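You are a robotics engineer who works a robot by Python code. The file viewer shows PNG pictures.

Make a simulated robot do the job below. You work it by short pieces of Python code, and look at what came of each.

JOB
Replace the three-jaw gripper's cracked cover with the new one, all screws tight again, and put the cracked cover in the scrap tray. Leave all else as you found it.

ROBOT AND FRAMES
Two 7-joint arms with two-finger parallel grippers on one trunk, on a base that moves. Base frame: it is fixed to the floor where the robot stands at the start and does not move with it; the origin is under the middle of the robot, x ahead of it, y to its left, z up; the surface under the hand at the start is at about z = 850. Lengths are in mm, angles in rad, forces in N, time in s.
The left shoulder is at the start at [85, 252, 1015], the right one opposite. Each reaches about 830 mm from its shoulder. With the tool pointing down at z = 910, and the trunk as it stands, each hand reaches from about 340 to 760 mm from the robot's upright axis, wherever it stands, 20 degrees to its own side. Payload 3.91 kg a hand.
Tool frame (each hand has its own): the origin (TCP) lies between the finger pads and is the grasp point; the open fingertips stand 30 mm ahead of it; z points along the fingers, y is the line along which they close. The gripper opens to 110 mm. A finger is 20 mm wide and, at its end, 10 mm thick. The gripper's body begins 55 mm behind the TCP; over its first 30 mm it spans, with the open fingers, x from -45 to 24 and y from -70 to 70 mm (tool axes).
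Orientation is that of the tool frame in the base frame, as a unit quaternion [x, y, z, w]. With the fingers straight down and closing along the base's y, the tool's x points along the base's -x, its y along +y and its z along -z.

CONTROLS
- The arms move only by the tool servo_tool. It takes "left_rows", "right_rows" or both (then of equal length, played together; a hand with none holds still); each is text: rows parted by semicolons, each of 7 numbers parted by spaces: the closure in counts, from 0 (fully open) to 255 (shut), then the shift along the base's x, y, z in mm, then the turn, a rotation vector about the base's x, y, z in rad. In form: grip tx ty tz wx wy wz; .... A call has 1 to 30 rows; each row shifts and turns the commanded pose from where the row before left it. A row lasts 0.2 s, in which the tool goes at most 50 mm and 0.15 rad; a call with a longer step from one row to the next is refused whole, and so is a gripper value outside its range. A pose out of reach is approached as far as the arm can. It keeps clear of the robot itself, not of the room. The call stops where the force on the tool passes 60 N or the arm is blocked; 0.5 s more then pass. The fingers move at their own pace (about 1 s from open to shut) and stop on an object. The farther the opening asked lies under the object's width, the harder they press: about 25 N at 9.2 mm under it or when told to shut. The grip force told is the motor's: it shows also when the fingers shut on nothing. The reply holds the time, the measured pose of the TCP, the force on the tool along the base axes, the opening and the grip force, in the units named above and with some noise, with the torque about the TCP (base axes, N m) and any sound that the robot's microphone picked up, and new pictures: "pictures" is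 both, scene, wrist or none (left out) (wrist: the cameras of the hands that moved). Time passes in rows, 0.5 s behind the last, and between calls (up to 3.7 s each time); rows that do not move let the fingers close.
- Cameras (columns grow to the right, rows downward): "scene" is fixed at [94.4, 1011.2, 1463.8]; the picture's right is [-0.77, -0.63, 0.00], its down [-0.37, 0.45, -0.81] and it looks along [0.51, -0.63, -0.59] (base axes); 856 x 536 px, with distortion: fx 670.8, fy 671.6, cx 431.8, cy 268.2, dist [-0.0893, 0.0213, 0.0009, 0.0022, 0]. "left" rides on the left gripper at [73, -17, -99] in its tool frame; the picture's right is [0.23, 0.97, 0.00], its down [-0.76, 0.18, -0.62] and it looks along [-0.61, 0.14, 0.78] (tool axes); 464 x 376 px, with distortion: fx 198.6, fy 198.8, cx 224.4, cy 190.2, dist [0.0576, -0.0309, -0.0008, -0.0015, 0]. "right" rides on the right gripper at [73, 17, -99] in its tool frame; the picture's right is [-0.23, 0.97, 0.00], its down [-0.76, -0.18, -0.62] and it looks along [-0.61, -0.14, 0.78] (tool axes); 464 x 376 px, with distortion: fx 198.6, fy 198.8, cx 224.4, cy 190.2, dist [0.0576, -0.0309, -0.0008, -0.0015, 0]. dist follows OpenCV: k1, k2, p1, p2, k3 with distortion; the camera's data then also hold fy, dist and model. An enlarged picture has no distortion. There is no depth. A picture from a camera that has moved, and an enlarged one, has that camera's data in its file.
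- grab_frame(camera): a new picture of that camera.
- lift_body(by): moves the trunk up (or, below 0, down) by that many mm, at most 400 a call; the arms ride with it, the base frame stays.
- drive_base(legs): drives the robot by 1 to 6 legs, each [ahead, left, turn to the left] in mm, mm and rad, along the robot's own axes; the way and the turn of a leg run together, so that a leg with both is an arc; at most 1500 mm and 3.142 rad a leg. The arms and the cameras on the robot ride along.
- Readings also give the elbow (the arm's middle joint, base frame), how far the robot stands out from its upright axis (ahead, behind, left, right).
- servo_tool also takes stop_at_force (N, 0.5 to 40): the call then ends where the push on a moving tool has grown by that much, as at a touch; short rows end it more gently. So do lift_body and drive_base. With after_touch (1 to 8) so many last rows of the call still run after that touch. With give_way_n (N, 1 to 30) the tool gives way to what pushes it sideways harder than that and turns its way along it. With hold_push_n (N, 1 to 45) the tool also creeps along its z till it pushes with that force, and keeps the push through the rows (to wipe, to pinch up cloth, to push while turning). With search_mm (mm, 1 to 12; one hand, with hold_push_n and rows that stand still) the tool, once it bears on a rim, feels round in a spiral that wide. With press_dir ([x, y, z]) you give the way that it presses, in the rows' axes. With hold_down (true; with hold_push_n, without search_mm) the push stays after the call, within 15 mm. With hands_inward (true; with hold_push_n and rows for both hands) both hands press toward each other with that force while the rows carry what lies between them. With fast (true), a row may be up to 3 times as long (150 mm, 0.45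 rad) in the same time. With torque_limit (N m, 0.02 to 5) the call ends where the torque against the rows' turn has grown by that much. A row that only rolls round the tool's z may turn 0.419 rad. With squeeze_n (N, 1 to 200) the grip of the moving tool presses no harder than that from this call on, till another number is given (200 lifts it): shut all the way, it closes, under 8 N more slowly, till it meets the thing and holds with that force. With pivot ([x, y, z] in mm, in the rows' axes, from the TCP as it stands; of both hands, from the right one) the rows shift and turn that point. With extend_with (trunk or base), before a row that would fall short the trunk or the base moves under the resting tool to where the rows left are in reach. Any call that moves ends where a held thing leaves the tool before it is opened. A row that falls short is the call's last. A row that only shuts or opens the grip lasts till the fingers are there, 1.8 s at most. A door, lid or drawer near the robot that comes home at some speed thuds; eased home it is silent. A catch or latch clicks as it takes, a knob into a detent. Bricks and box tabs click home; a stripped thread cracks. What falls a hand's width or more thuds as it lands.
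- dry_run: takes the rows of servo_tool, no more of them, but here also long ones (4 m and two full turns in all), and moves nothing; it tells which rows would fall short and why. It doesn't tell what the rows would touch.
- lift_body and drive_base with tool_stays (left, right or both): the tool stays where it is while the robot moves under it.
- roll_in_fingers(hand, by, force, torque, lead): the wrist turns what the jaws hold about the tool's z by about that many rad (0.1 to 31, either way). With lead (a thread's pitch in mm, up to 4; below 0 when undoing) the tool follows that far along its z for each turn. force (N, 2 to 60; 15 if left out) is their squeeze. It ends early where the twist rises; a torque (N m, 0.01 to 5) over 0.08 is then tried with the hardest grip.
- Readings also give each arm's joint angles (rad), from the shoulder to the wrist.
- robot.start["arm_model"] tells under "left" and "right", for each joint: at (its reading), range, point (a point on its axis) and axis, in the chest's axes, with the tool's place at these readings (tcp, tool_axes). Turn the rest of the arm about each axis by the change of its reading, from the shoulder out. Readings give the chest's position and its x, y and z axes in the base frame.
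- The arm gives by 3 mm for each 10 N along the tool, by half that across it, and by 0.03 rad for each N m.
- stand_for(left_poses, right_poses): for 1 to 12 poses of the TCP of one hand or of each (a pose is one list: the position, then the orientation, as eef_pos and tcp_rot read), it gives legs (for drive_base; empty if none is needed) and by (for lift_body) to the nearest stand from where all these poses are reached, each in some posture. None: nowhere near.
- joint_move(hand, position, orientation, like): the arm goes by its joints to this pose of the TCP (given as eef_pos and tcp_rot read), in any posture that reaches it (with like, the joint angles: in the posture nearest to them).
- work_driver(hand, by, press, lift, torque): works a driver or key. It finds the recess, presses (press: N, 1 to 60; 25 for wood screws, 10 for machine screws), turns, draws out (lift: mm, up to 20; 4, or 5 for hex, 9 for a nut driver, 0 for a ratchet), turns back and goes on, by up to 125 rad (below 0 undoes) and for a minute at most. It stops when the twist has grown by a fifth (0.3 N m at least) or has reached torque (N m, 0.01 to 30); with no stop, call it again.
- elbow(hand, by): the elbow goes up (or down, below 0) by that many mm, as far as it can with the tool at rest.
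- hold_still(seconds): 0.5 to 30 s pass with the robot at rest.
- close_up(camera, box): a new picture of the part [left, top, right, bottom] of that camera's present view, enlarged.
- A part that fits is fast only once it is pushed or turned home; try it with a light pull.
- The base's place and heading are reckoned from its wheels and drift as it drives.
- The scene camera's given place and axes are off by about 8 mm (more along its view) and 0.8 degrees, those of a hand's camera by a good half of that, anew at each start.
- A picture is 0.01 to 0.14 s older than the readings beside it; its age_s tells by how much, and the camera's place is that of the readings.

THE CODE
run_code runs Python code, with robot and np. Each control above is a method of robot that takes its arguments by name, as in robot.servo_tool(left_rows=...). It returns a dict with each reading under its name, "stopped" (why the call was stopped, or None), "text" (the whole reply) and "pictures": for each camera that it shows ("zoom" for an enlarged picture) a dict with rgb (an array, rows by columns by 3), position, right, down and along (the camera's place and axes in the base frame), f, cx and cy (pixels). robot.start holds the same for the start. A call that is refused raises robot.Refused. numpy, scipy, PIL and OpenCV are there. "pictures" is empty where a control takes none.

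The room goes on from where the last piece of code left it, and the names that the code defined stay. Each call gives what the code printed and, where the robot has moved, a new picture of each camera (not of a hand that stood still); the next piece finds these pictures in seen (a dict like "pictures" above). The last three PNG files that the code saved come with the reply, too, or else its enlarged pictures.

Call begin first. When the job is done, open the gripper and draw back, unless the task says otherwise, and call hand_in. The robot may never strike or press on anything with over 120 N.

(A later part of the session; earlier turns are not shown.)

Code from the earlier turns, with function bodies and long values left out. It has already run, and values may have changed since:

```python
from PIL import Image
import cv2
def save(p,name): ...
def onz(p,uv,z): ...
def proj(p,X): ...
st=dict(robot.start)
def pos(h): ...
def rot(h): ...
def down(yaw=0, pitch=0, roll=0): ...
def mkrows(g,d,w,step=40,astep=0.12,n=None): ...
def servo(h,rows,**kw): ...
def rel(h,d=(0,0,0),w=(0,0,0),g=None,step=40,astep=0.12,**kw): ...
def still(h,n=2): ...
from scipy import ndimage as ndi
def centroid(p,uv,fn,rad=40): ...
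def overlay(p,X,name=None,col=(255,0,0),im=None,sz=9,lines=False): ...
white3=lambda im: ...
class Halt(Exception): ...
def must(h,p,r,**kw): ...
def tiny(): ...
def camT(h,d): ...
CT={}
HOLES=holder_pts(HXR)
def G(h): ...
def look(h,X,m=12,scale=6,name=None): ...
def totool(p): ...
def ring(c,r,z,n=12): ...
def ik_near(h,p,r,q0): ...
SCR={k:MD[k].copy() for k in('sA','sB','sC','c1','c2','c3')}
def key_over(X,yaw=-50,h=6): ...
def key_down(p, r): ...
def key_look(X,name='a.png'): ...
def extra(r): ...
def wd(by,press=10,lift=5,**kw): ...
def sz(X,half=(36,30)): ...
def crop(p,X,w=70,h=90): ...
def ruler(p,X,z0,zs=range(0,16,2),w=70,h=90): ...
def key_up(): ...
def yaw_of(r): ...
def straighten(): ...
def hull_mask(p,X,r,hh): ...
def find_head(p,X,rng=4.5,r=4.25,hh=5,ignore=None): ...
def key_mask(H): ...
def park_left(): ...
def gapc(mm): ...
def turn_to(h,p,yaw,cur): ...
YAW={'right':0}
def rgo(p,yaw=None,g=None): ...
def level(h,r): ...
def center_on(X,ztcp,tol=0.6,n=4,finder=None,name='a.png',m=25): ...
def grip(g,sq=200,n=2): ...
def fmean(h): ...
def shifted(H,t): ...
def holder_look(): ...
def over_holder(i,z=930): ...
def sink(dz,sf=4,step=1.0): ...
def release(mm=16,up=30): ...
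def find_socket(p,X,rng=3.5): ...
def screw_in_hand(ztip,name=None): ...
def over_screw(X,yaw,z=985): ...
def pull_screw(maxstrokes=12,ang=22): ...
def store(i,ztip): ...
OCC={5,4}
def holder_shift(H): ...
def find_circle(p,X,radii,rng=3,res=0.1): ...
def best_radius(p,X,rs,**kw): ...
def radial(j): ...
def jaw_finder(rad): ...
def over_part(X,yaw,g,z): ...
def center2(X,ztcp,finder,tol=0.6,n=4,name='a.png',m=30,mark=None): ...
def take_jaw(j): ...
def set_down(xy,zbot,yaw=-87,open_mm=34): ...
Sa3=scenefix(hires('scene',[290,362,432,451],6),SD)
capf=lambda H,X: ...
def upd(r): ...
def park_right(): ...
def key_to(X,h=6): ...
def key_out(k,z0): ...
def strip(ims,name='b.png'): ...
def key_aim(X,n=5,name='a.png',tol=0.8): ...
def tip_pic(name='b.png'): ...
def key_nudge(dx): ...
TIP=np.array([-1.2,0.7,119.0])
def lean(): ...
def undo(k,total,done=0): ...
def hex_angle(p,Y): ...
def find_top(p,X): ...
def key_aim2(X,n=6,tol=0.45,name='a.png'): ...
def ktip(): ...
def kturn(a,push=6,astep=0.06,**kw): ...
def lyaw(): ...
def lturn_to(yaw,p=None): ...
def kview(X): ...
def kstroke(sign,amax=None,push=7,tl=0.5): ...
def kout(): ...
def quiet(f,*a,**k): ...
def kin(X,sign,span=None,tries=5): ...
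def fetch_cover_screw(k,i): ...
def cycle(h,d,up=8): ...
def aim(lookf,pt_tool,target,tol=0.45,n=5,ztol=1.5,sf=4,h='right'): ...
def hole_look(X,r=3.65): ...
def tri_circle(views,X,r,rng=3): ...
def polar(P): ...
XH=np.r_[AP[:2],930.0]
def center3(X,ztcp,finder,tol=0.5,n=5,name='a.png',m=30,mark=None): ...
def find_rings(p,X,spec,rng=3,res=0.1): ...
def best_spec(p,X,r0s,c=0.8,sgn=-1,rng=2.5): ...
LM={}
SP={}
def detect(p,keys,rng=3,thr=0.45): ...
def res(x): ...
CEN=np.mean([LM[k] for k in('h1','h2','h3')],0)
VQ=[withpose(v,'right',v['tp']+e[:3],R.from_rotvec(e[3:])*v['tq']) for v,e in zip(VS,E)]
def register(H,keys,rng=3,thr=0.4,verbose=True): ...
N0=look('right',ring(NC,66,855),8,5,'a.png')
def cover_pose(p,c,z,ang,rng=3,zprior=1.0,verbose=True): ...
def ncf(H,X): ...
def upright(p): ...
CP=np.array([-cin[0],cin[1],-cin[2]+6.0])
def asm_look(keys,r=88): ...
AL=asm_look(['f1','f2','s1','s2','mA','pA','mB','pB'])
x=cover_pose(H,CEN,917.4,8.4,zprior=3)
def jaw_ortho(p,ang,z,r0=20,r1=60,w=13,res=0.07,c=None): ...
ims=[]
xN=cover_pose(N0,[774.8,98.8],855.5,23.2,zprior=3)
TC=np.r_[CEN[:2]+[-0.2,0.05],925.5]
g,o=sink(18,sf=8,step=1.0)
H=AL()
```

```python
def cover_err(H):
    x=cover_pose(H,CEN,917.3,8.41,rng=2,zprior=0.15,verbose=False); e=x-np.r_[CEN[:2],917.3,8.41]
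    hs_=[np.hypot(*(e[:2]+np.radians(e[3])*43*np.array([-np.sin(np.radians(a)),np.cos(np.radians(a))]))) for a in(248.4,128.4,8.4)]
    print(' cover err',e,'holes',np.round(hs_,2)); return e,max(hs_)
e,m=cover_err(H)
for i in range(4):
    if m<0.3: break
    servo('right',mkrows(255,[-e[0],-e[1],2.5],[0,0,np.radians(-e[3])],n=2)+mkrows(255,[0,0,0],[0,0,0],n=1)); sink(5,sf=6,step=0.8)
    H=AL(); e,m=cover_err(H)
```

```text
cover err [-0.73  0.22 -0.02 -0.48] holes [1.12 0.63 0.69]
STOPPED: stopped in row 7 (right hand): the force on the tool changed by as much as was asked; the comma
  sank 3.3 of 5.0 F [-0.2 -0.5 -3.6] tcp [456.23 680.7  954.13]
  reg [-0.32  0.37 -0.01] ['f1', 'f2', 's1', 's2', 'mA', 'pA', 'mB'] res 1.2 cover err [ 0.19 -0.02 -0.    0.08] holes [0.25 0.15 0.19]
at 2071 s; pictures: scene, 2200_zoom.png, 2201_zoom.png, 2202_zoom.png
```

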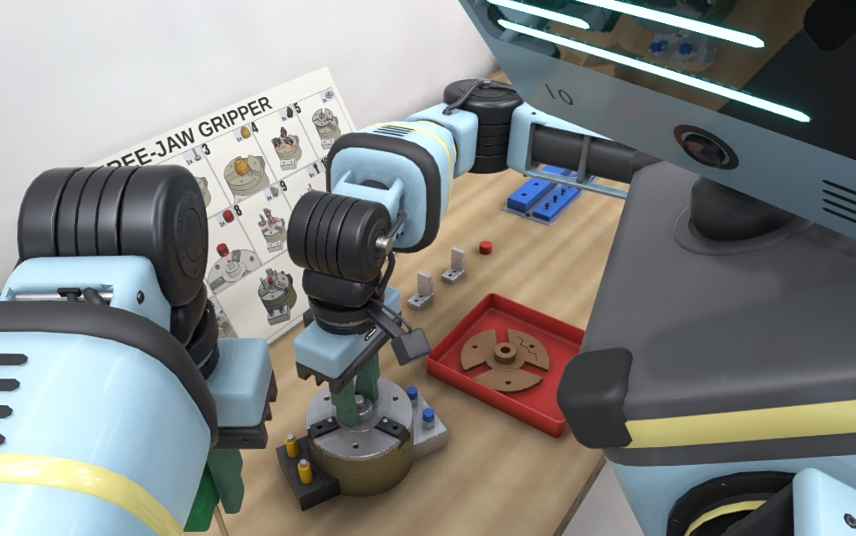

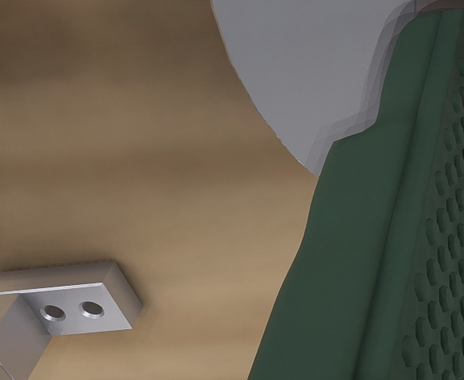

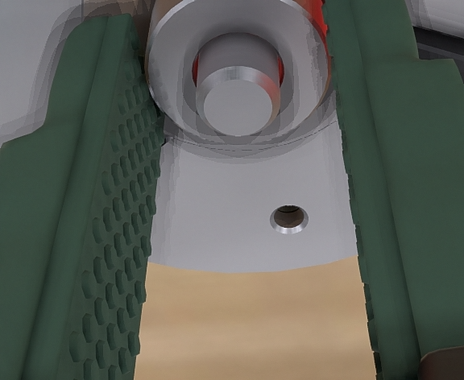

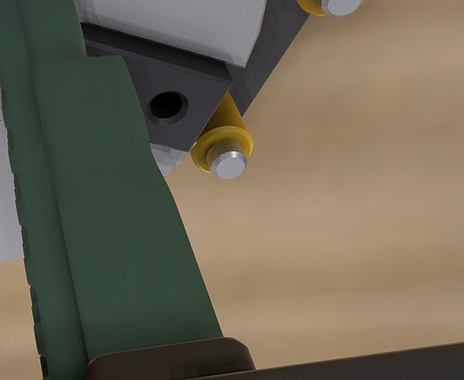

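```python
release(36,up=38); still('right'); H=asm_look(['f1','f2','s1','s2','mA','pA','mB','pB','mC','pC','rod'])(); cover_err(H)
Image.fromarray(cv2.resize(H['rgb'],None,fx=0.6,fy=0.6,interpolation=cv2.INTER_AREA)).save('b.png')
ZH=872.3
def pick_from_holder(i):
    X=np.r_[HOLES[i][:2],ZH]
    rgo(np.r_[pos('right')[:2],1012]); rgo([520,400,1012],(YAW['right']-87)/2,g=gapc(18)); over_holder(i,925)
    H,Y,d=center3(X,ZH+23.5,find_socket,tol=0.45,n=6,mark=lambda Y:ring(Y,4.25,Y[2],24),m=22,name='c.png')
    if np.hypot(*d[:2])>1.2: raise Halt('not centred')
    print(' head rel. hole',Y-HOLES[i])
    grip(255,20); print(' gap',st['right_finger_gap'],fmean('right'))
    if st['right_finger_gap']<5: raise Halt('missed')
    zt=G('right')['tp'][2]-851.3
    o=rel('right',[0,0,14],step=2,stop_at_force=6)
    if o['stopped']: raise Halt('caught')
    OCC.discard(i); rel('right',[0,0,60],step=15); rgo([500,260,1000],-87); still('right')
    return zt
def screw_in_hand(ztip,name=None):
    H=look('right',[pos('right')+rot('right').apply([0,0,35])],25,6); Ht=totool(H)
    im=cv2.GaussianBlur(H['rgb'].astype(np.float32),(0,0),0.8)
    def edge(X0,X1,lim=70):
        ts=np.linspace(0,1,200); P=np.array(X0)+ts[:,None]*(np.array(X1)-np.array(X0)); uv=proj(Ht,P)
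        v=ndi.map_coordinates(im[...,0],[uv[:,1],uv[:,0]],order=1); b=np.median(v[:12])
        if b<lim: return None
        return P[np.argmax(v<(b+45)/2)]
    a=edge([9,-0.3,ztip-0.6],[-6,-0.3,ztip-0.6]); xt=a[0]-2.5
    c=edge([xt,-4.3,ztip-1.5],[xt,0,ztip-1.5]); yt=-0.3 if c is None else c[1]+2.52
    b=edge([-11,-0.8,ztip-20.6],[3,-0.8,ztip-20.6]); xh=None if b is None else b[0]+4.2
    print('  in hand: tip x %.2f y %.2f, head x %s'%(xt,yt,xh))
    if name:
        o=overlay(Ht,ring([xt,yt],2.5,ztip-.6,20),lines=True)
        if xh is not None: overlay(Ht,ring([xh,yt],4.25,ztip-20.6,20),im=o,lines=True)
        Image.fromarray(o[70:310,130:330]).resize((300,360)).save(name)
    return np.array([xt,yt,ztip]),xh
zt=pick_from_holder(2); tip,xh=screw_in_hand(zt,'a.png')
```

```text
reg [ 0.81 -0.43  0.16] ['f1', 'f2', 's1', 's2', 'mA', 'pA', 'mB', 'pC', 'rod'] res 2.4 cover err [ 0.24 -0.01  0.02  0.13] holes [0.33 0.18 0.24]
 off [ -0.16   1.68 -27.46] score 0.92
 off [ 0.53  0.19 -1.52] score 0.88
 off [-0.11  0.48  0.49] score 0.89
 off [ 0.15 -0.17  0.83] score 0.89
 head rel. hole [-0.1   1.9  11.19]
 gap 6.9 [ 0.7 -0.1 -0.2]
  in hand: tip x -0.96 y -0.29, head x -0.2572864321608037
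at 2097 s; pictures: scene, right, b.png, c.png, a.png
```

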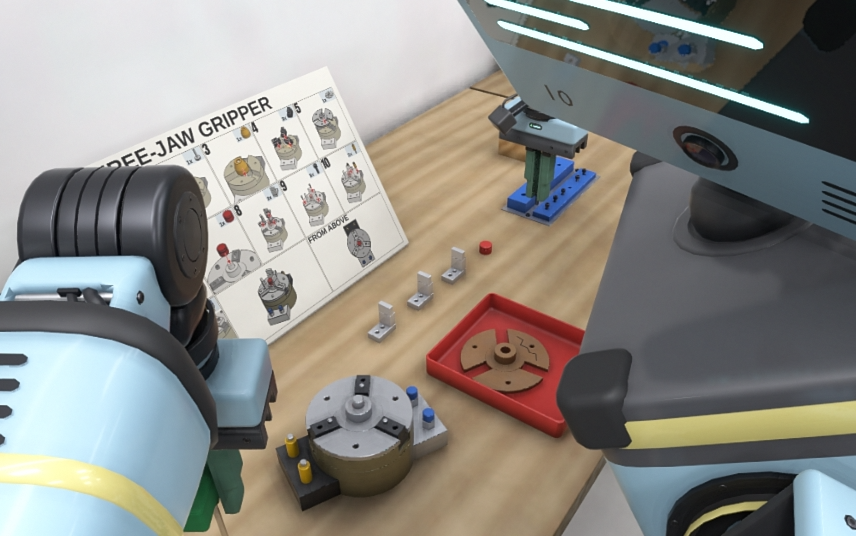

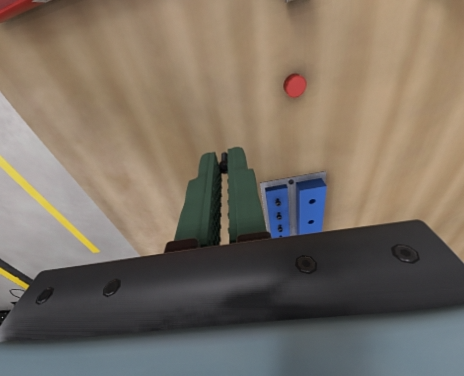

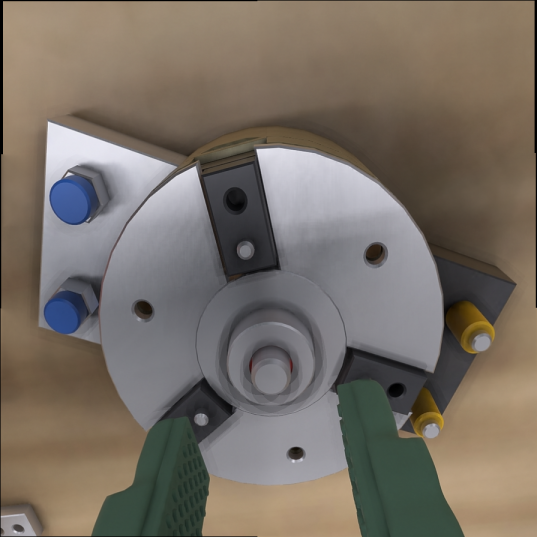

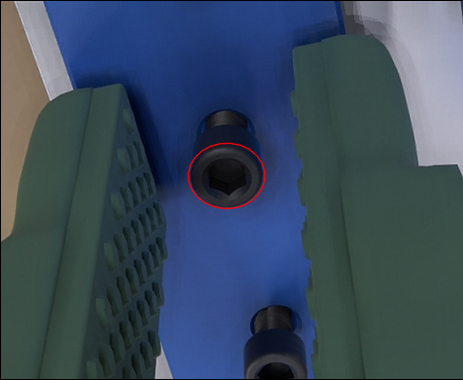

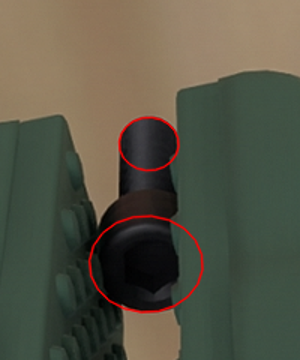

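```python
ALLK=['f1','f2','s1','s2','mA','pA','mB','pB','mC','pC','rod']
def visible(H,k,gap):
    # is the line of sight free of the fingers and the hand's body?
    X=H['tq'].inv().apply(LM[k]-H['tp']); C=camT('right',CT['right'])[0]
    P=C+np.linspace(0,1,80)[:,None]*(X-C); m=SP[k][0][0]*0.6+1
    inf=(np.abs(P[:,0])<10+m)&(P[:,2]<30+m)&(P[:,2]>-60)&(np.abs(P[:,1])>gap/2-m)&(np.abs(P[:,1])<gap/2+15+m)
    mid=(np.abs(P[:,0])<5+m)&(P[:,2]<46)&(P[:,2]>20)&(np.abs(P[:,1])<gap/2)
    body=(P[:,0]<26)&(P[:,2]<-53)
    return not(inf.any() or mid.any() or body.any())
def asm_look2(keys=None,extra_pts=None):
    def f():
        g=G('right'); ks=[k for k in (keys or ALLK) if visible(g,k,st['right_finger_gap'])]
        uv=proj(g,np.array([LM[k] for k in ks])); ks=[k for k,u in zip(ks,uv) if 12<u[0]<452 and 12<u[1]<300]
        H=look('right',[LM[k] for k in ks]+([] if extra_pts is None else [extra_pts]),16,4.5); return register(H,ks,rng=2.5,thr=0.55)
    return f
def to_hole(T,yaw,tip,keys=None):
    rgo([500,420,1015],(YAW['right']+yaw)/2); rgo([T[0],T[1],1015],yaw)
    w,g=level('right',down(yaw)); rel('right',T+[0,0,20]-down(yaw).apply(tip)-g['tp'],w,step=10); still('right')
    return aim(asm_look2(keys,T),tip,T+[0,0,5],tol=0.3,n=6)
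T=np.r_[LM['h2'][:2]+[0.1,0],917.3]
H,d=to_hole(T,20,tip)
Hz=look('right',[T],20,6); 
if np.hypot(*d[:2])<0.6:
    g,o=sink(21,sf=4,step=1.0); print('tip z',g['tp'][2]-tip[2])
Hy=look('right',[T],20,6); Image.fromarray(np.hstack([Hz['rgb'][60:340,130:330],Hy['rgb'][60:340,130:330]])).save('a.png')
```

```text
reg [0.48 0.45 0.08] ['f1', 'f2', 'mA', 'pA', 'mC', 'pC'] res 0.9  off [  2.17  -0.56 -14.45]
  reg [ 0.14 -0.03  0.03] ['f1', 'f2', 'mA', 'pA', 'mC', 'pC'] res 0.8  off [ 1.66 -0.15 -0.36]
  reg [ 0.23 -0.49 -0.48] ['f1', 'f2', 'mA', 'pA', 'mC', 'pC'] res 1.0  off [-0.37 -0.33 -0.86]
  reg [-0.38 -0.67 -0.13] ['f1', 'f2', 'mA', 'pA', 'mC', 'pC'] res 1.0  off [0.63 0.57 0.86]
  reg [ 0.19 -0.22 -0.  ] ['f1', 'f2', 'mA', 'pA', 'mC', 'pC'] res 0.9  off [ 0.03 -0.34 -0.21]
  reg [ 0.11  0.11 -0.39] ['f1', 'f2', 'mA', 'pA', 'mC', 'pC'] res 0.9  off [-0.25 -0.27 -1.36]
STOPPED: stopped in row 20 (right hand): the force on the tool changed by as much as was asked; the comm
  sank 18.2 of 21.0 F [-0.5  0.5  1.3] tcp [428.19 714.14 949.55]
tip z 905.8868188663512
at 2120 s; pictures: scene, right, a.png
```

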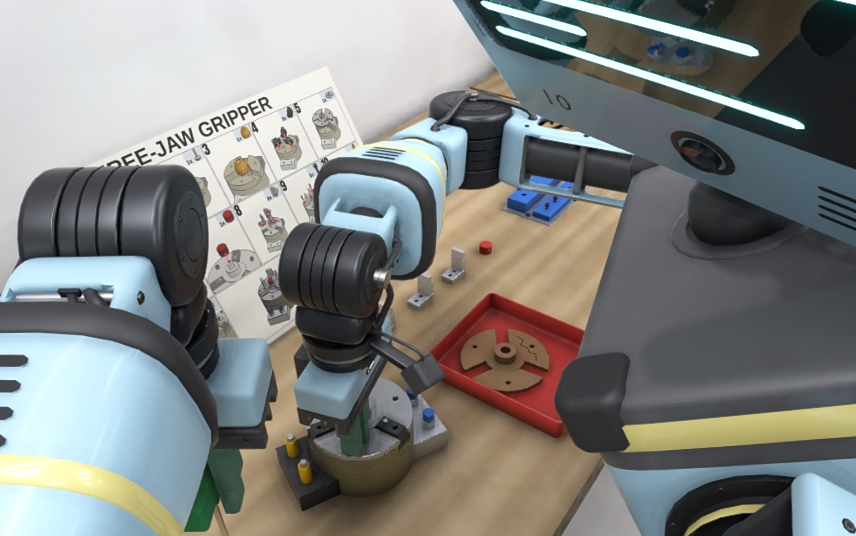

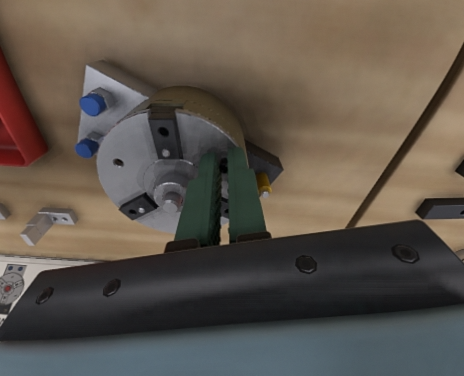

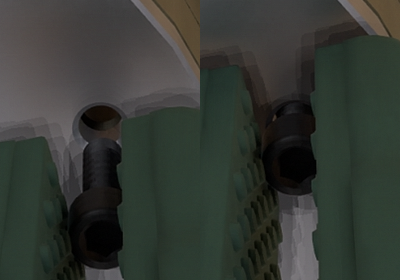

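```python
PARKL=([370,925,1090],down(-50)); must('left',*PARKL)
def finger_start(tip,deg,push=4):
    left=deg
    while left>1:
        b=min(left,110); left-=b
        o=servo('right',mkrows(255,[0,0,0],[0,0,-np.radians(b)],astep=0.1),hold_push_n=push,pivot=rot('right').apply(tip*[1,1,0.6]).tolist(),torque_limit=0.25)
        y=yaw_of(rot('right')); YAW['right']=y+360*round((YAW['right']-b-y)/360)
        print('  yaw %.0f'%YAW['right'],'tip z %.2f'%(G('right')['tp'][2]-tip[2]),st['right_wrist_force'],st['right_ft_torque'])
        if o['stopped']: break
def pull_test():
    z0=G('right')['tp'][2]; o=rel('right',[0,0,5],step=0.8,stop_at_force=6); dz=G('right')['tp'][2]-z0; print('  pull: rose %.1f'%dz,fmean('right')); return bool(o['stopped']) and dz<2.5
finger_start(tip,220); held=pull_test(); print(held)
if held: release(16,up=30); still('right'); strip([ruler(sz(SCR['c2']),SCR['c2'],921.8)])
```

```text
yaw -90 tip z 905.76 [-3.1, 1.2, 1.8] [0.03, 0.06, 0.01]
  yaw -200 tip z 905.43 [-1.2, 2.2, 3.6] [0.06, 0.04, 0.01]
STOPPED: stopped in row 6 (right hand): the force on the tool changed by as much as was asked; the comma
  pull: rose -0.0 [-2.4  3.4  1. ]
True
at 2134 s; pictures: scene, right, left, b.png
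```

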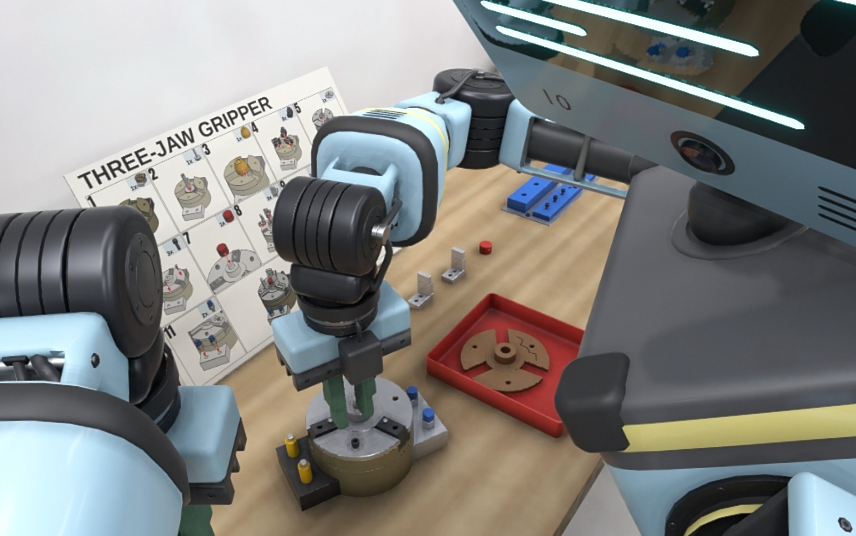

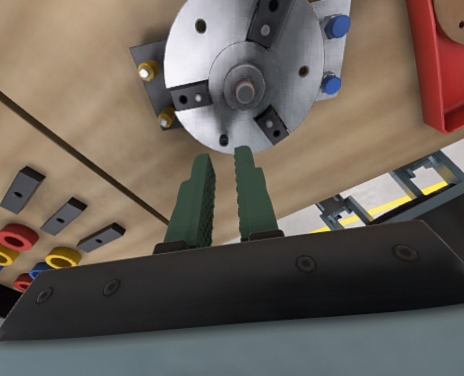

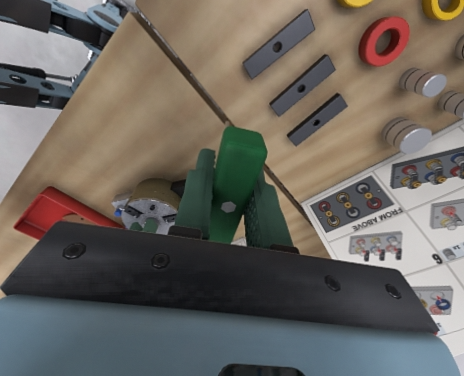

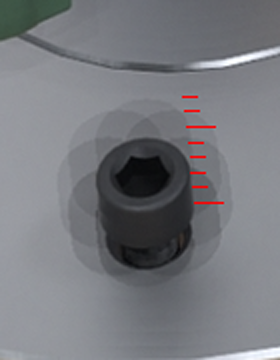

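```python
def cover_screw(i,hk,k):
    zt=quiet(pick_from_holder,i); tip,xh=screw_in_hand(zt,'a.png')
    if xh is not None and abs(xh-tip[0]-0.55)>1.5: raise Halt('tilted')
    T=np.r_[LM[hk][:2]+[0.1,0],917.3]
    H,d=to_hole(T,20,tip)
    if np.hypot(*d[:2])>0.7: raise Halt('aim')
    g,o=sink(21,sf=4,step=1.0); z=g['tp'][2]-tip[2]; print('tip z',z)
    if z>907.5: raise Halt('not in')
    finger_start(tip,220); held=pull_test(); print('held',held)
    if not held: raise Halt('not threaded')
    release(16,up=30); still('right'); strip([ruler(sz(SCR[k]),SCR[k],921.8)])
    return tip
cover_screw(1,'h1','c1');
```

```text
in hand: tip x -0.28 y 0.29, head x 0.5165829145728651
  reg [ 0.59 -0.22 -0.08] ['f1', 'f2', 's1', 's2', 'mA', 'pA', 'pB'] res 0.9  off [ -0.35   0.86 -15.77]
  reg [-0.15  0.72  0.32] ['f1', 'f2', 'mA', 'pA', 'pB'] res 0.7  off [-1.01 -0.34 -0.17]
  reg [-0.15  0.36 -0.36] ['f1', 'f2', 'mA', 'pA', 'mB', 'pB'] res 0.7  off [ 0.63 -0.03  0.78]
  reg [ 0.45 -0.3   0.62] ['f1', 'f2', 's1', 'mA', 'pA', 'mB', 'pB'] res 0.9  off [-0.68 -0.34  0.38]
  reg [ 0.9   0.45 -0.04] ['f1', 'f2', 'mA', 'pA', 'mB', 'pB'] res 1.0  off [0.93 0.84 0.47]
  reg [-0.38 -0.07 -0.39] ['f1', 'f2', 's1', 'mA', 'pA', 'pB'] res 1.4  off [-0.64 -0.14  0.18]
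STOPPED: stopped in row 19 (right hand): the force on the tool changed by as much as was asked; the comm
  sank 17.4 of 21.0 F [ 0.2  0.5 -0.6] tcp [440.35 641.17 948.46]
tip z 905.0611773914014
  yaw -90 tip z 905.38 [0.0, -2.2, 3.2] [-0.11, 0.0, 0.03]
  yaw -200 tip z 905.04 [-1.5, -1.8, 3.2] [-0.04, 0.01, 0.0]
STOPPED: stopped in row 6 (right hand): the force on the tool changed by as much as was asked; the comma
  pull: rose -0.0 [ 0.2 -0.4 -0.5]
held True
at 2199 s; pictures: scene, right, c.png, a.png, b.png
```

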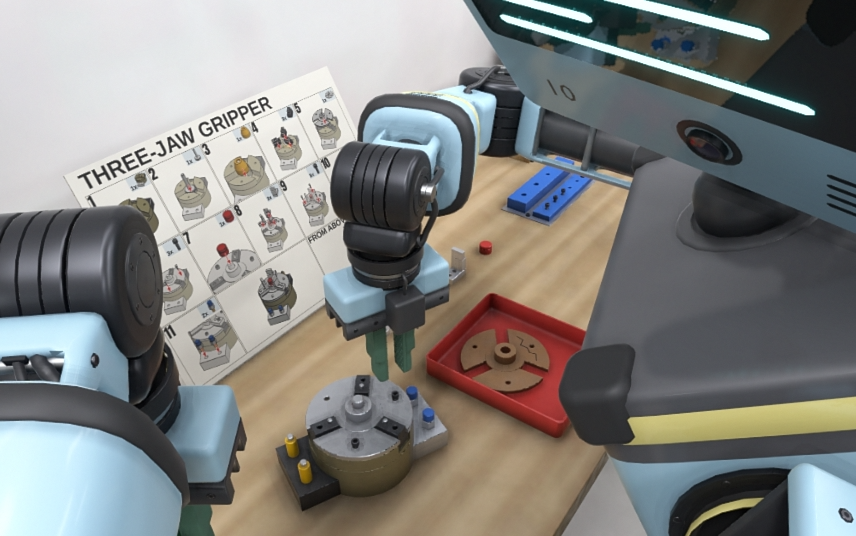

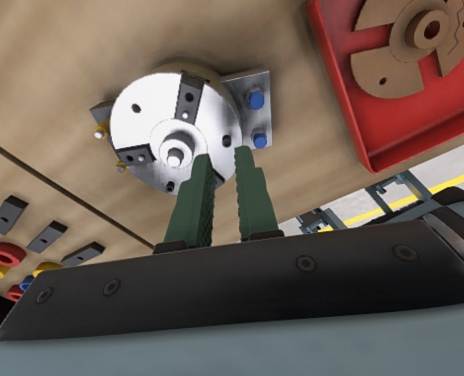

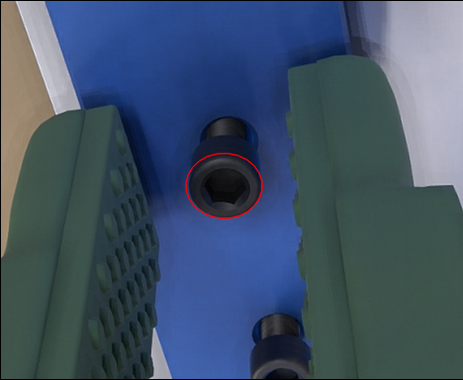

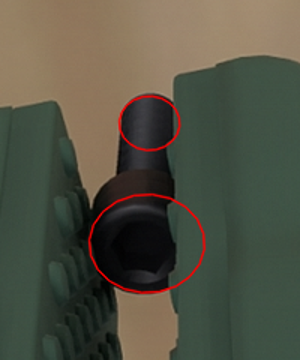

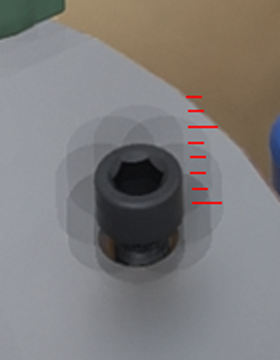

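```python
def aim(lookf,pt_tool,target,tol=0.45,n=5,ztol=1.5,sf=4,h='right'):
    for i in range(n):
        H=lookf(); d=np.array(target)-(H['tp']+H['tq'].apply(pt_tool)); print('  off',d)
        if (np.hypot(d[0],d[1])<tol+0.03*i and abs(d[2])<ztol and i>0) or i==n-1: break
        if d[2]<-8:
            w=(down(YAW['right'])*H['tq'].inv()).as_rotvec()
            rel(h,[d[0],d[1],d[2]+8],w,step=6); o=rel(h,[0,0,-8],step=2,stop_at_force=sf); still(h)
            if o['stopped']: raise Halt('touch')
        else:
            e=d*(0.8 if np.hypot(d[0],d[1])>1.3 else 0.55)
            if abs(d[2])<1.0: e[2]=0
            cycle(h,e)
    return H,d
cover_screw(0,'h3','c3');
```

```text
in hand: tip x -1.57 y 0.16, head x -0.9608040201005021
  reg [-0.21  0.24 -0.53] ['f2', 's1', 's2', 'pA', 'mB', 'pB', 'mC', 'pC', 'rod'] res 2.2  off [  1.19   1.71 -14.96]
  reg [ 0.2   0.58 -0.87] ['f2', 's1', 's2', 'pA', 'mB', 'pB', 'mC', 'pC', 'rod'] res 3.1  off [-0.98 -0.31 -0.19]
  reg [0.09 0.6  0.57] ['f2', 's1', 's2', 'pA', 'mB', 'pB', 'mC', 'pC', 'rod'] res 2.8  off [0.36 0.54 0.14]
  reg [0.33 0.3  0.11] ['f2', 's1', 's2', 'pA', 'mB', 'pB', 'mC', 'pC', 'rod'] res 3.3  off [ 0.49 -0.33 -0.57]
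  reg [-0.09  0.8  -0.55] ['f2', 's1', 's2', 'pA', 'mB', 'pB', 'mC', 'pC', 'rod'] res 3.2  off [-0.39  0.1  -0.74]
STOPPED: stopped in row 20 (right hand): the force on the tool changed by as much as was asked; the comm
  sank 19.1 of 21.0 F [ 0.1 -0.2  0.5] tcp [497.65 686.72 948.9 ]
tip z 904.4643701584217
  yaw -90 tip z 905.54 [-0.6, -4.1, 4.2] [-0.12, 0.01, -0.04]
  yaw -200 tip z 904.13 [-3.0, -1.2, 4.5] [-0.03, 0.09, 0.02]
STOPPED: stopped in row 7 (right hand): the force on the tool changed by as much as was asked; the comma
  pull: rose 0.5 [-2.1  1.8 -0.6]
held True
at 2258 s; pictures: scene, right, c.png, a.png, b.png
```

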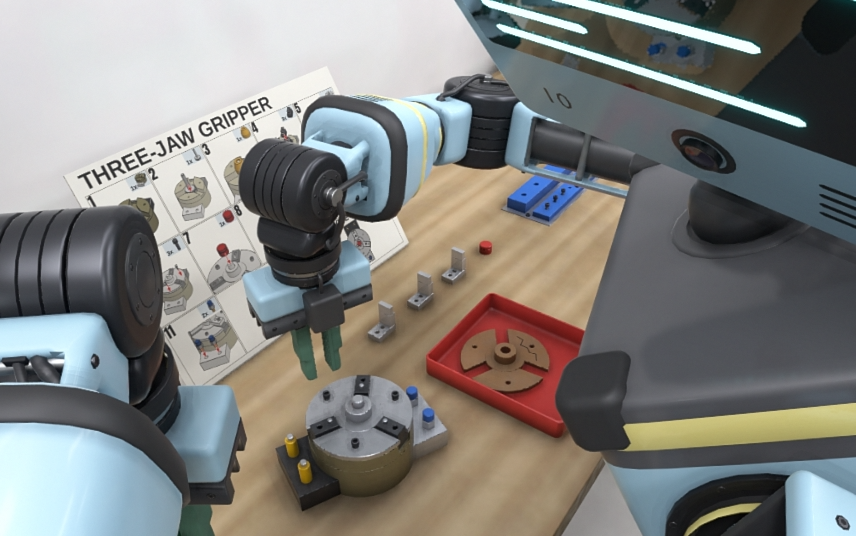

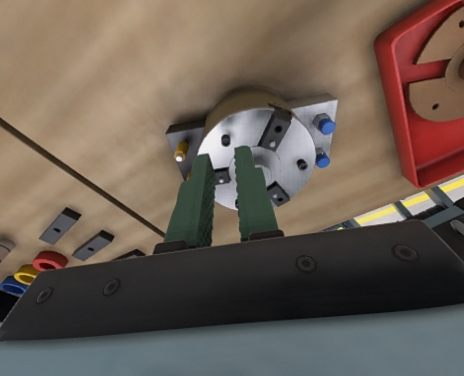

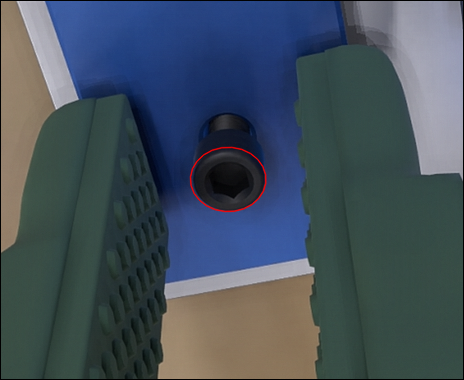

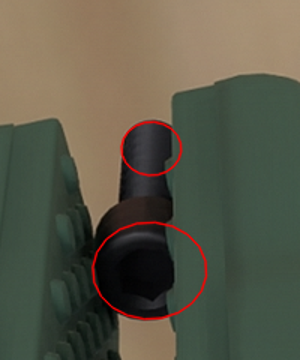

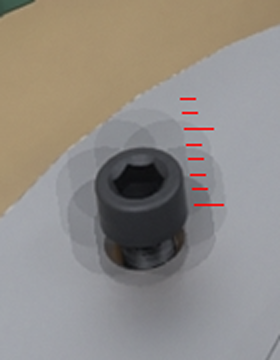

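```python
rgo(np.r_[pos('right')[:2],1015]); rgo([490,520,1015],-120); park_right()
HD={'c1':np.r_[LM['h1'][:2],925.6],'c2':np.r_[LM['h2'][:2],925.8],'c3':np.r_[LM['h3'][:2],925.4]}
def key_move(X):
    if pos('left')[1]>800: must('left',[440,760,1105],down(-50))
    else: lturn_to(lyaw(),np.r_[ktip()[:2],985])
    lturn_to(lyaw(),np.r_[X[:2],985])
def run_down(k,zseat,maxstrokes=9,tl=0.2):
    total=0
    for s in range(maxstrokes):
        t=quiet(kin,HD[k],-1); a,stp=quiet(kstroke,-1,tl=tl); total+=a; HD[k][2]=max(zseat,HD[k][2]-a/2/np.pi*0.8)
        print(' stroke',s,'retries',t,'turns %.2f'%(total/2/np.pi),'tip z %.1f'%ktip()[2],'T',st['left_ft_torque'],stp and stp[:90])
        if stp: return total
        kout()
    raise Halt('no seat')
key_move(HD['c2']); tiny()
run_down('c2',922.0); strip([ruler(sz(SCR['c2']),SCR['c2'],921.8)],'a.png')
```

```text
stroke 0 retries 0 turns 0.69 tip z 921.0 T [-0.09, 0.22, -0.01] None
 stroke 1 retries 2 turns 1.48 tip z 920.2 T [-0.04, 0.1, 0.03] None
 stroke 2 retries 0 turns 2.17 tip z 919.3 T [0.02, 0.09, 0.02] None
 stroke 3 retries 0 turns 3.00 tip z 919.2 T [-0.15, 0.33, 0.03] None
 stroke 4 retries 0 turns 3.69 tip z 918.9 T [-0.07, 0.16, 0.01] None
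 stroke 5 retries 0 turns 4.53 tip z 918.5 T [-0.17, 0.13, 0.01] None
 stroke 6 retries 1 turns 5.23 tip z 917.3 T [0.0, 0.12, -0.02] None
 stroke 7 retries 0 turns 6.04 tip z 918.7 T [-0.17, 0.17, 0.02] None
 stroke 8 retries 0 turns 6.84 tip z 918.9 T [-0.08, 0.09, 0.04] None
Traceback (most recent call last):
  File "code128", line 17, in <module>
    run_down('c2',922.0); strip([ruler(sz(SCR['c2']),SCR['c2'],921.8)],'a.png')
    ~~~~~~~~^^^^^^^^^^^^
  File "code128", line 15, in run_down
    raise Halt('no seat')
Halt: no seat
at 2521 s; pictures: scene, right, left, a.png
```

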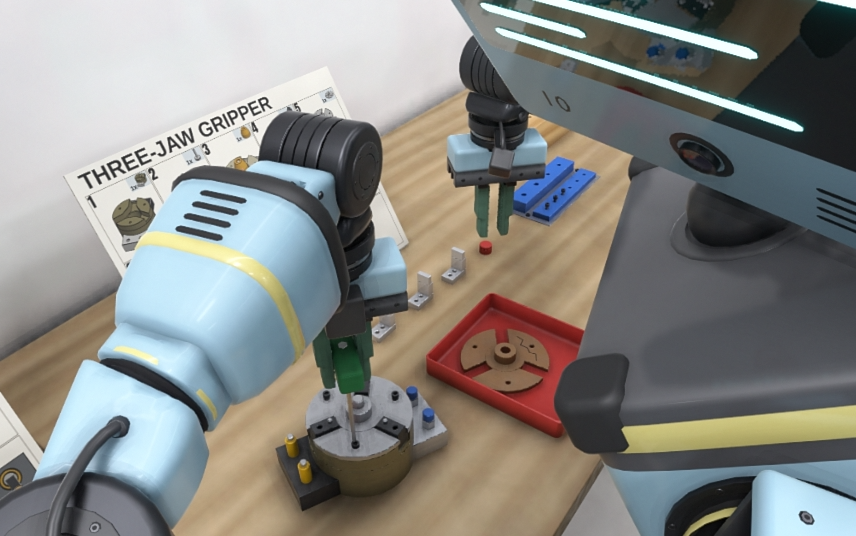

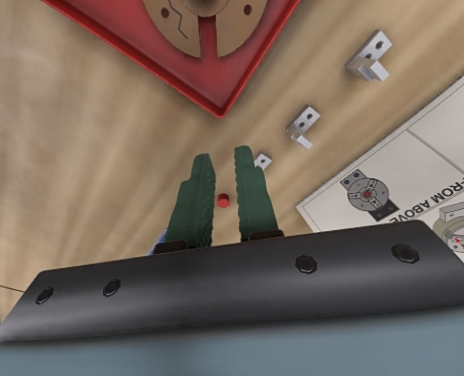

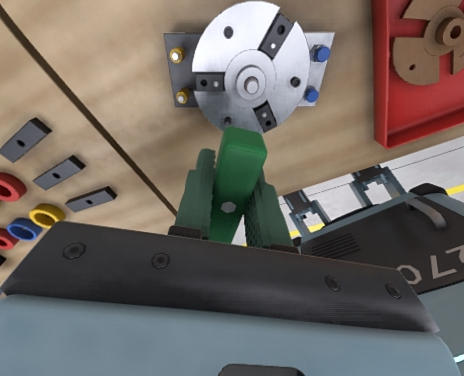

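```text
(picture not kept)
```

```python
im1=ruler(sz(SCR['c2']),SCR['c2'],921.8)
lturn_to(lyaw(),np.r_[HD['c2'][:2],950]); 
z=sz(SCR['c2']+[0,0,12]); g=G('left'); im=overlay(z,g['tp']+g['tq'].apply([TIP,TIP-[0,0,2],TIP-[0,0,4]]),sz=40)
strip([im1,ruler(z,SCR['c2'],921.8),crop({**z,'rgb':im},g['tp']+g['tq'].apply(TIP))],'a.png'); tip_pic('b.png')
kk=look('left',[pos('left')+rot('left').apply([0,0,-10])],10,6); m=centroid(kk,(232,200),white3); print(onz(totool(kk),m,-10.3)); save(kk,'c.png')
```

```text
[ -0.27  -0.3  -10.3 ]
at 2522 s; pictures: scene, left, a.png, b.png, c.png
```

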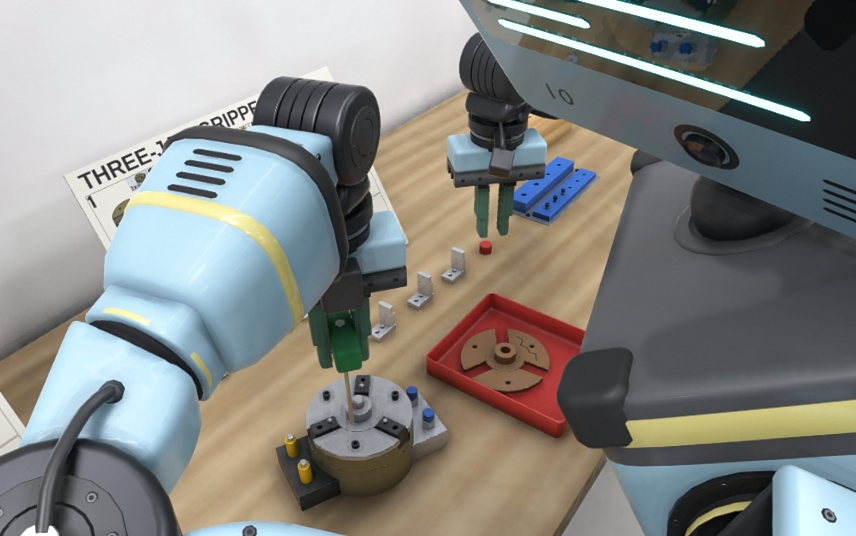

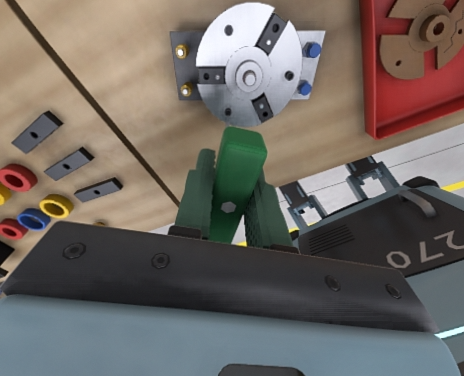

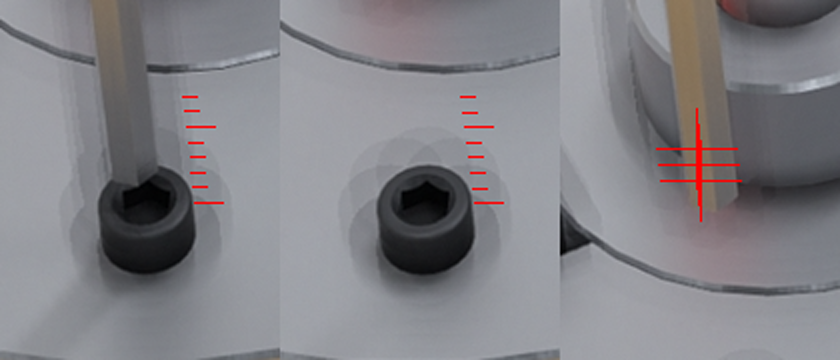

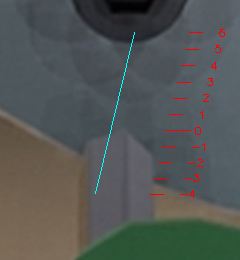

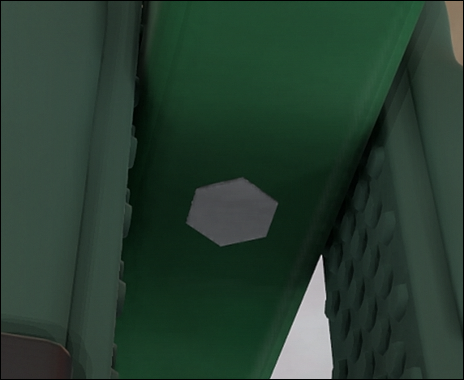

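```python
HD['c2'][2]=921.7
kin(HD['c2'],-1,span=120)
print('yaw',lyaw(),ktip())
for i in range(10):
    o=servo('left',mkrows(255,[0,0,0],[0,0,-0.14],n=3)+['255 0 0 0 0 0 0']*2,hold_push_n=10,pivot=rot('left').apply(TIP).tolist())
    print('%.1f'%lyaw(),'tip z %.1f'%ktip()[2],st['left_wrist_force'],st['left_ft_torque'],st['left_finger_gap'])
    if abs(st['left_ft_torque'][2])>0.25: break
strip([ruler(sz(SCR['c2']),SCR['c2'],921.8)],'a.png'); print(o['text'][:900])
```

```text
head [429.44 714.72 921.7 ] hex 7.6 (0.67) score 0.43 start yaw 5
 aim: offset [ 0.86  0.07 -3.55] score 0.49 0.60
 aim: offset [ 0.81  0.03 -3.69] score 0.51 0.59
 aim: offset [-0.64  0.24 -3.3 ] score 0.48 0.63
 aim: offset [-0.64  0.17 -3.39] score 0.50 0.63
 aim: offset [-0.64  0.17 -3.39] score 0.50 0.63
 aim: offset [ 0.78  0.03 -3.28] score 0.51 0.59
STOPPED: stopped in row 9 (left hand): the force on the tool changed by as much as was asked; the comman
  depth 1.3
  depth 0.4
  retry, hex off -0.8847258635097432
 aim: offset [ 0.33 -1.03 -2.36] score 0.53 0.58
 aim: offset [ 0.01 -0.11 -2.94] score 0.52 0.61
STOPPED: stopped in row 12 (left hand): the force on the tool changed by as much as was asked; the comma
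  depth 3.1
yaw -2.290225463819073 [429.44 715.53 918.63]
-10.0 tip z 918.1 [0.0, 1.0, 8.8] [0.15, -0.01, 0.06] 21.6
-17.9 tip z 917.9 [-0.5, 0.1, 8.4] [0.06, 0.01, 0.06] 21.6
-25.9 tip z 917.9 [-0.9, 1.1, 9.6] [0.1, 0.04, 0.02] 21.6
-33.9 tip z 917.8 [-0.1, 0.9, 11.5] [0.11, 0.03, 0.04] 21.6
-42.1 tip z 918.1 [-1.0, 0.9, 8.5] [0.11, 0.04, 0.02] 21.6
-49.8 tip z 918.6 [-1.2, -0.1, 9.1] [0.05, 0.05, 0.01] 21.6
-57.9 tip z 918.5 [-1.2, 0.5, 7.2] [0.09, 0.01, 0.04] 21.6
-66.2 tip z 918.5 [0.0, 1.2, 8.6] [0.03, 0.03, 0.05] 21.6
-73.7 tip z 918.1 [-0.2, 0.3, 10.4] [0.08, 0.06, 0.03] 21.6
-82.0 tip z 918.4 [-0.9, 0.2, 9.1] [-0.03, 0.03, 0.03] 21.6
time_s: 2558.5
left_eef_pos: [429.3, 715.7, 1037.2]
left_tcp_rot: [0.656, 0.754, -0.001, 0.004]
left_wrist_force: [-0.9, 0.2, 9.1]
left_mean force: [-0.23, 0.77, 9.17]
left_ft_torque: [-0.03, 0.03, 0.03]
left_finger_gap: 21.6
left_finger_force: 25.3
left_joint angles: [2.407, 0.435, -1.576, 1.948, 1.899, -1.578, -0.215]
left_elbow: [297.7, 995.6, 1212.3]
right_eef_pos: [487.8, 389.8, 1012.4]
right_tcp_rot: [0.344, 0.939, 0.0, 0.001]
right_wrist_force: [-0.3, 0.0, 0.3]
right_mean force: [-0.23, 0.04, -0.31]
right_ft_torque: [-0.01, -0.02, 0.0]
right_finger_gap: 15.8
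right_finger_force: 0.0
right_joint angles: [2.051, 1.107, -1.21, 2.293, -1.351, 1.831, -0.929]
right_elbow: [442.7, 96.9, 1119.2]
left joints allow a turn about the tool's z of: [2.793, -3.491]
trunk travel left (down, up): [-375.0, 139.0]
robot x, y, heading: [54.4, 538.4, 0.3]
stands out: [471.0, 300.0, 422.0, 606.0]
chest
at 2558 s; pictures: scene, left, a.png
```

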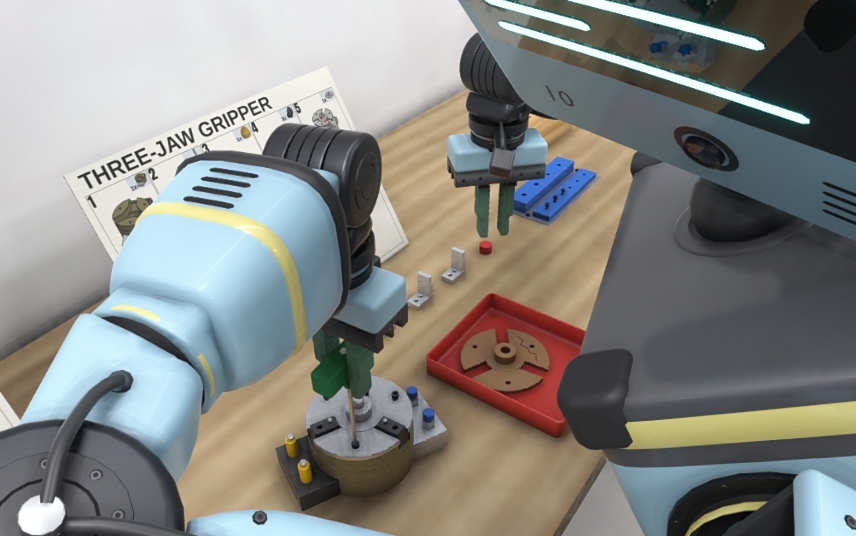

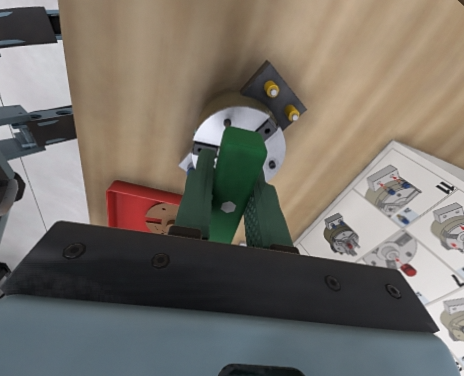

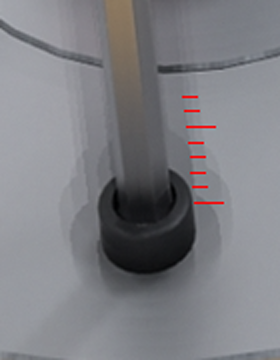

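```python
def side_patch(p,X,res=0.05,w=8,up=9,dn=9):
    """patch in a vertical plane through X that faces the scene camera"""
    n=p['position']-X; n[2]=0; n/=np.linalg.norm(n); e=np.cross([0,0,1],n)
    P=X+np.arange(up,-dn,-res)[:,None,None]*np.array([0,0,1.])+np.arange(-w,w,res)[None,:,None]*e
    uv=proj(p,P.reshape(-1,3)).reshape(P.shape[0],P.shape[1],2).astype(np.float32); return cv2.remap(p['rgb'],uv[...,0],uv[...,1],cv2.INTER_CUBIC)
def head_edges(im,res=0.05):
    v=cv2.GaussianBlur(im.astype(np.float32).max(2),(0,0),1.5); c=v[:,130:190].mean(1); th=(np.median(c[-25:])+c[215:260].mean())/2
    i=len(c)-1-np.argmax(c[::-1]<th); return 9-i*res
def cmp(k,ref,extra_ims=()):
    X=SCR[k]-[0,0,2]; a=side_patch(ref,X,dn=12); b=side_patch(sz(SCR[k]),X,dn=12); print(k,'lower edge: ref %.2f now %.2f'%(head_edges(a),head_edges(b)))
    im=np.hstack([a,b]); im=(255*(im/255.)**0.7).astype(np.uint8)
    for y in range(20,420,40): im[y,::4]=(255,0,0)
    return im
kout(); lturn_to(lyaw(),np.r_[HD['c2'][:2],945])
H,Y,hb,sc=kview(HD['c2']); print(hb,lyaw()%60)
Image.fromarray(cmp('c2',Sa3)).save('a.png')
```

```text
(np.float32(1.5305653), np.float32(0.5445835)) 38.02679543083852
c2 lower edge: ref -11.95 now -8.75
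at 2561 s; pictures: scene, left, a.png
```

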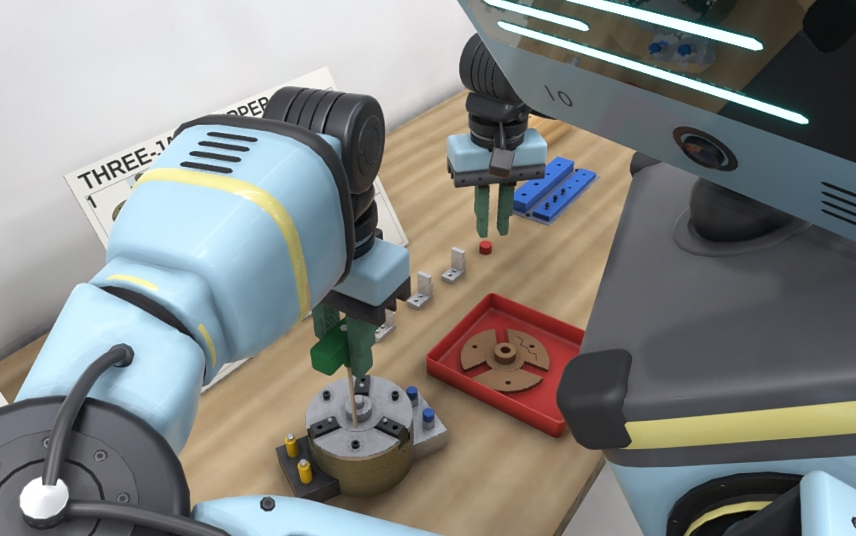

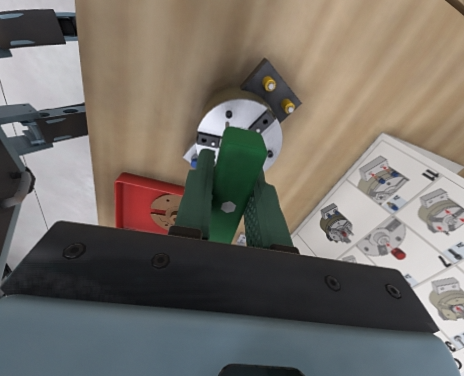

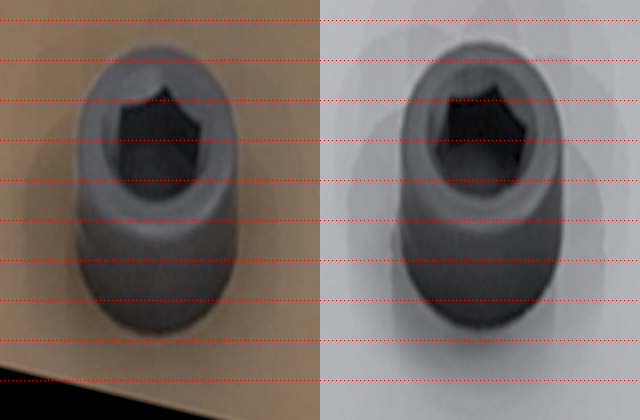

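```python
def hexnow(k):
    lturn_to(lyaw(),np.r_[HD[k][:2],HD[k][2]+21]); H,Y,hb,sc=kview(HD[k]); return hb
for deg in (25,40):
    h0=hexnow('c2'); t=quiet(kin,HD['c2'],-1,span=60); y0=lyaw(); z0=ktip()[2]
    o=servo('left',mkrows(255,[0,0,0],[0,0,-np.radians(deg)],astep=0.05),hold_push_n=10,pivot=rot('left').apply(TIP).tolist(),torque_limit=0.1)
    y1=lyaw(); print('T',st['left_ft_torque'],'tip z',z0,ktip()[2]); kout(); h1=hexnow('c2')
    print('hex before %.1f key %.1f -> %.1f hex after %.1f (%.2f)'%(h0[0],y0%60,y1%60,h1[0],h1[1]),'key turned %.1f'%(y1-y0),'retries',t)
Image.fromarray(cmp('c2',Sa3)).save('a.png')
```

```text
T [-0.05, 0.0, 0.03] tip z 917.9781368855257 918.958317571322
hex before 0.4 key 2.4 -> 37.7 hex after 56.8 (0.54) key turned -24.7 retries 1
T [0.05, 0.08, 0.03] tip z 918.6649079789987 918.3084963714772
hex before 56.5 key 53.9 -> 14.1 hex after 50.5 (0.69) key turned -39.8 retries 0
c2 lower edge: ref -11.95 now -8.60
at 2609 s; pictures: scene, left, a.png
```

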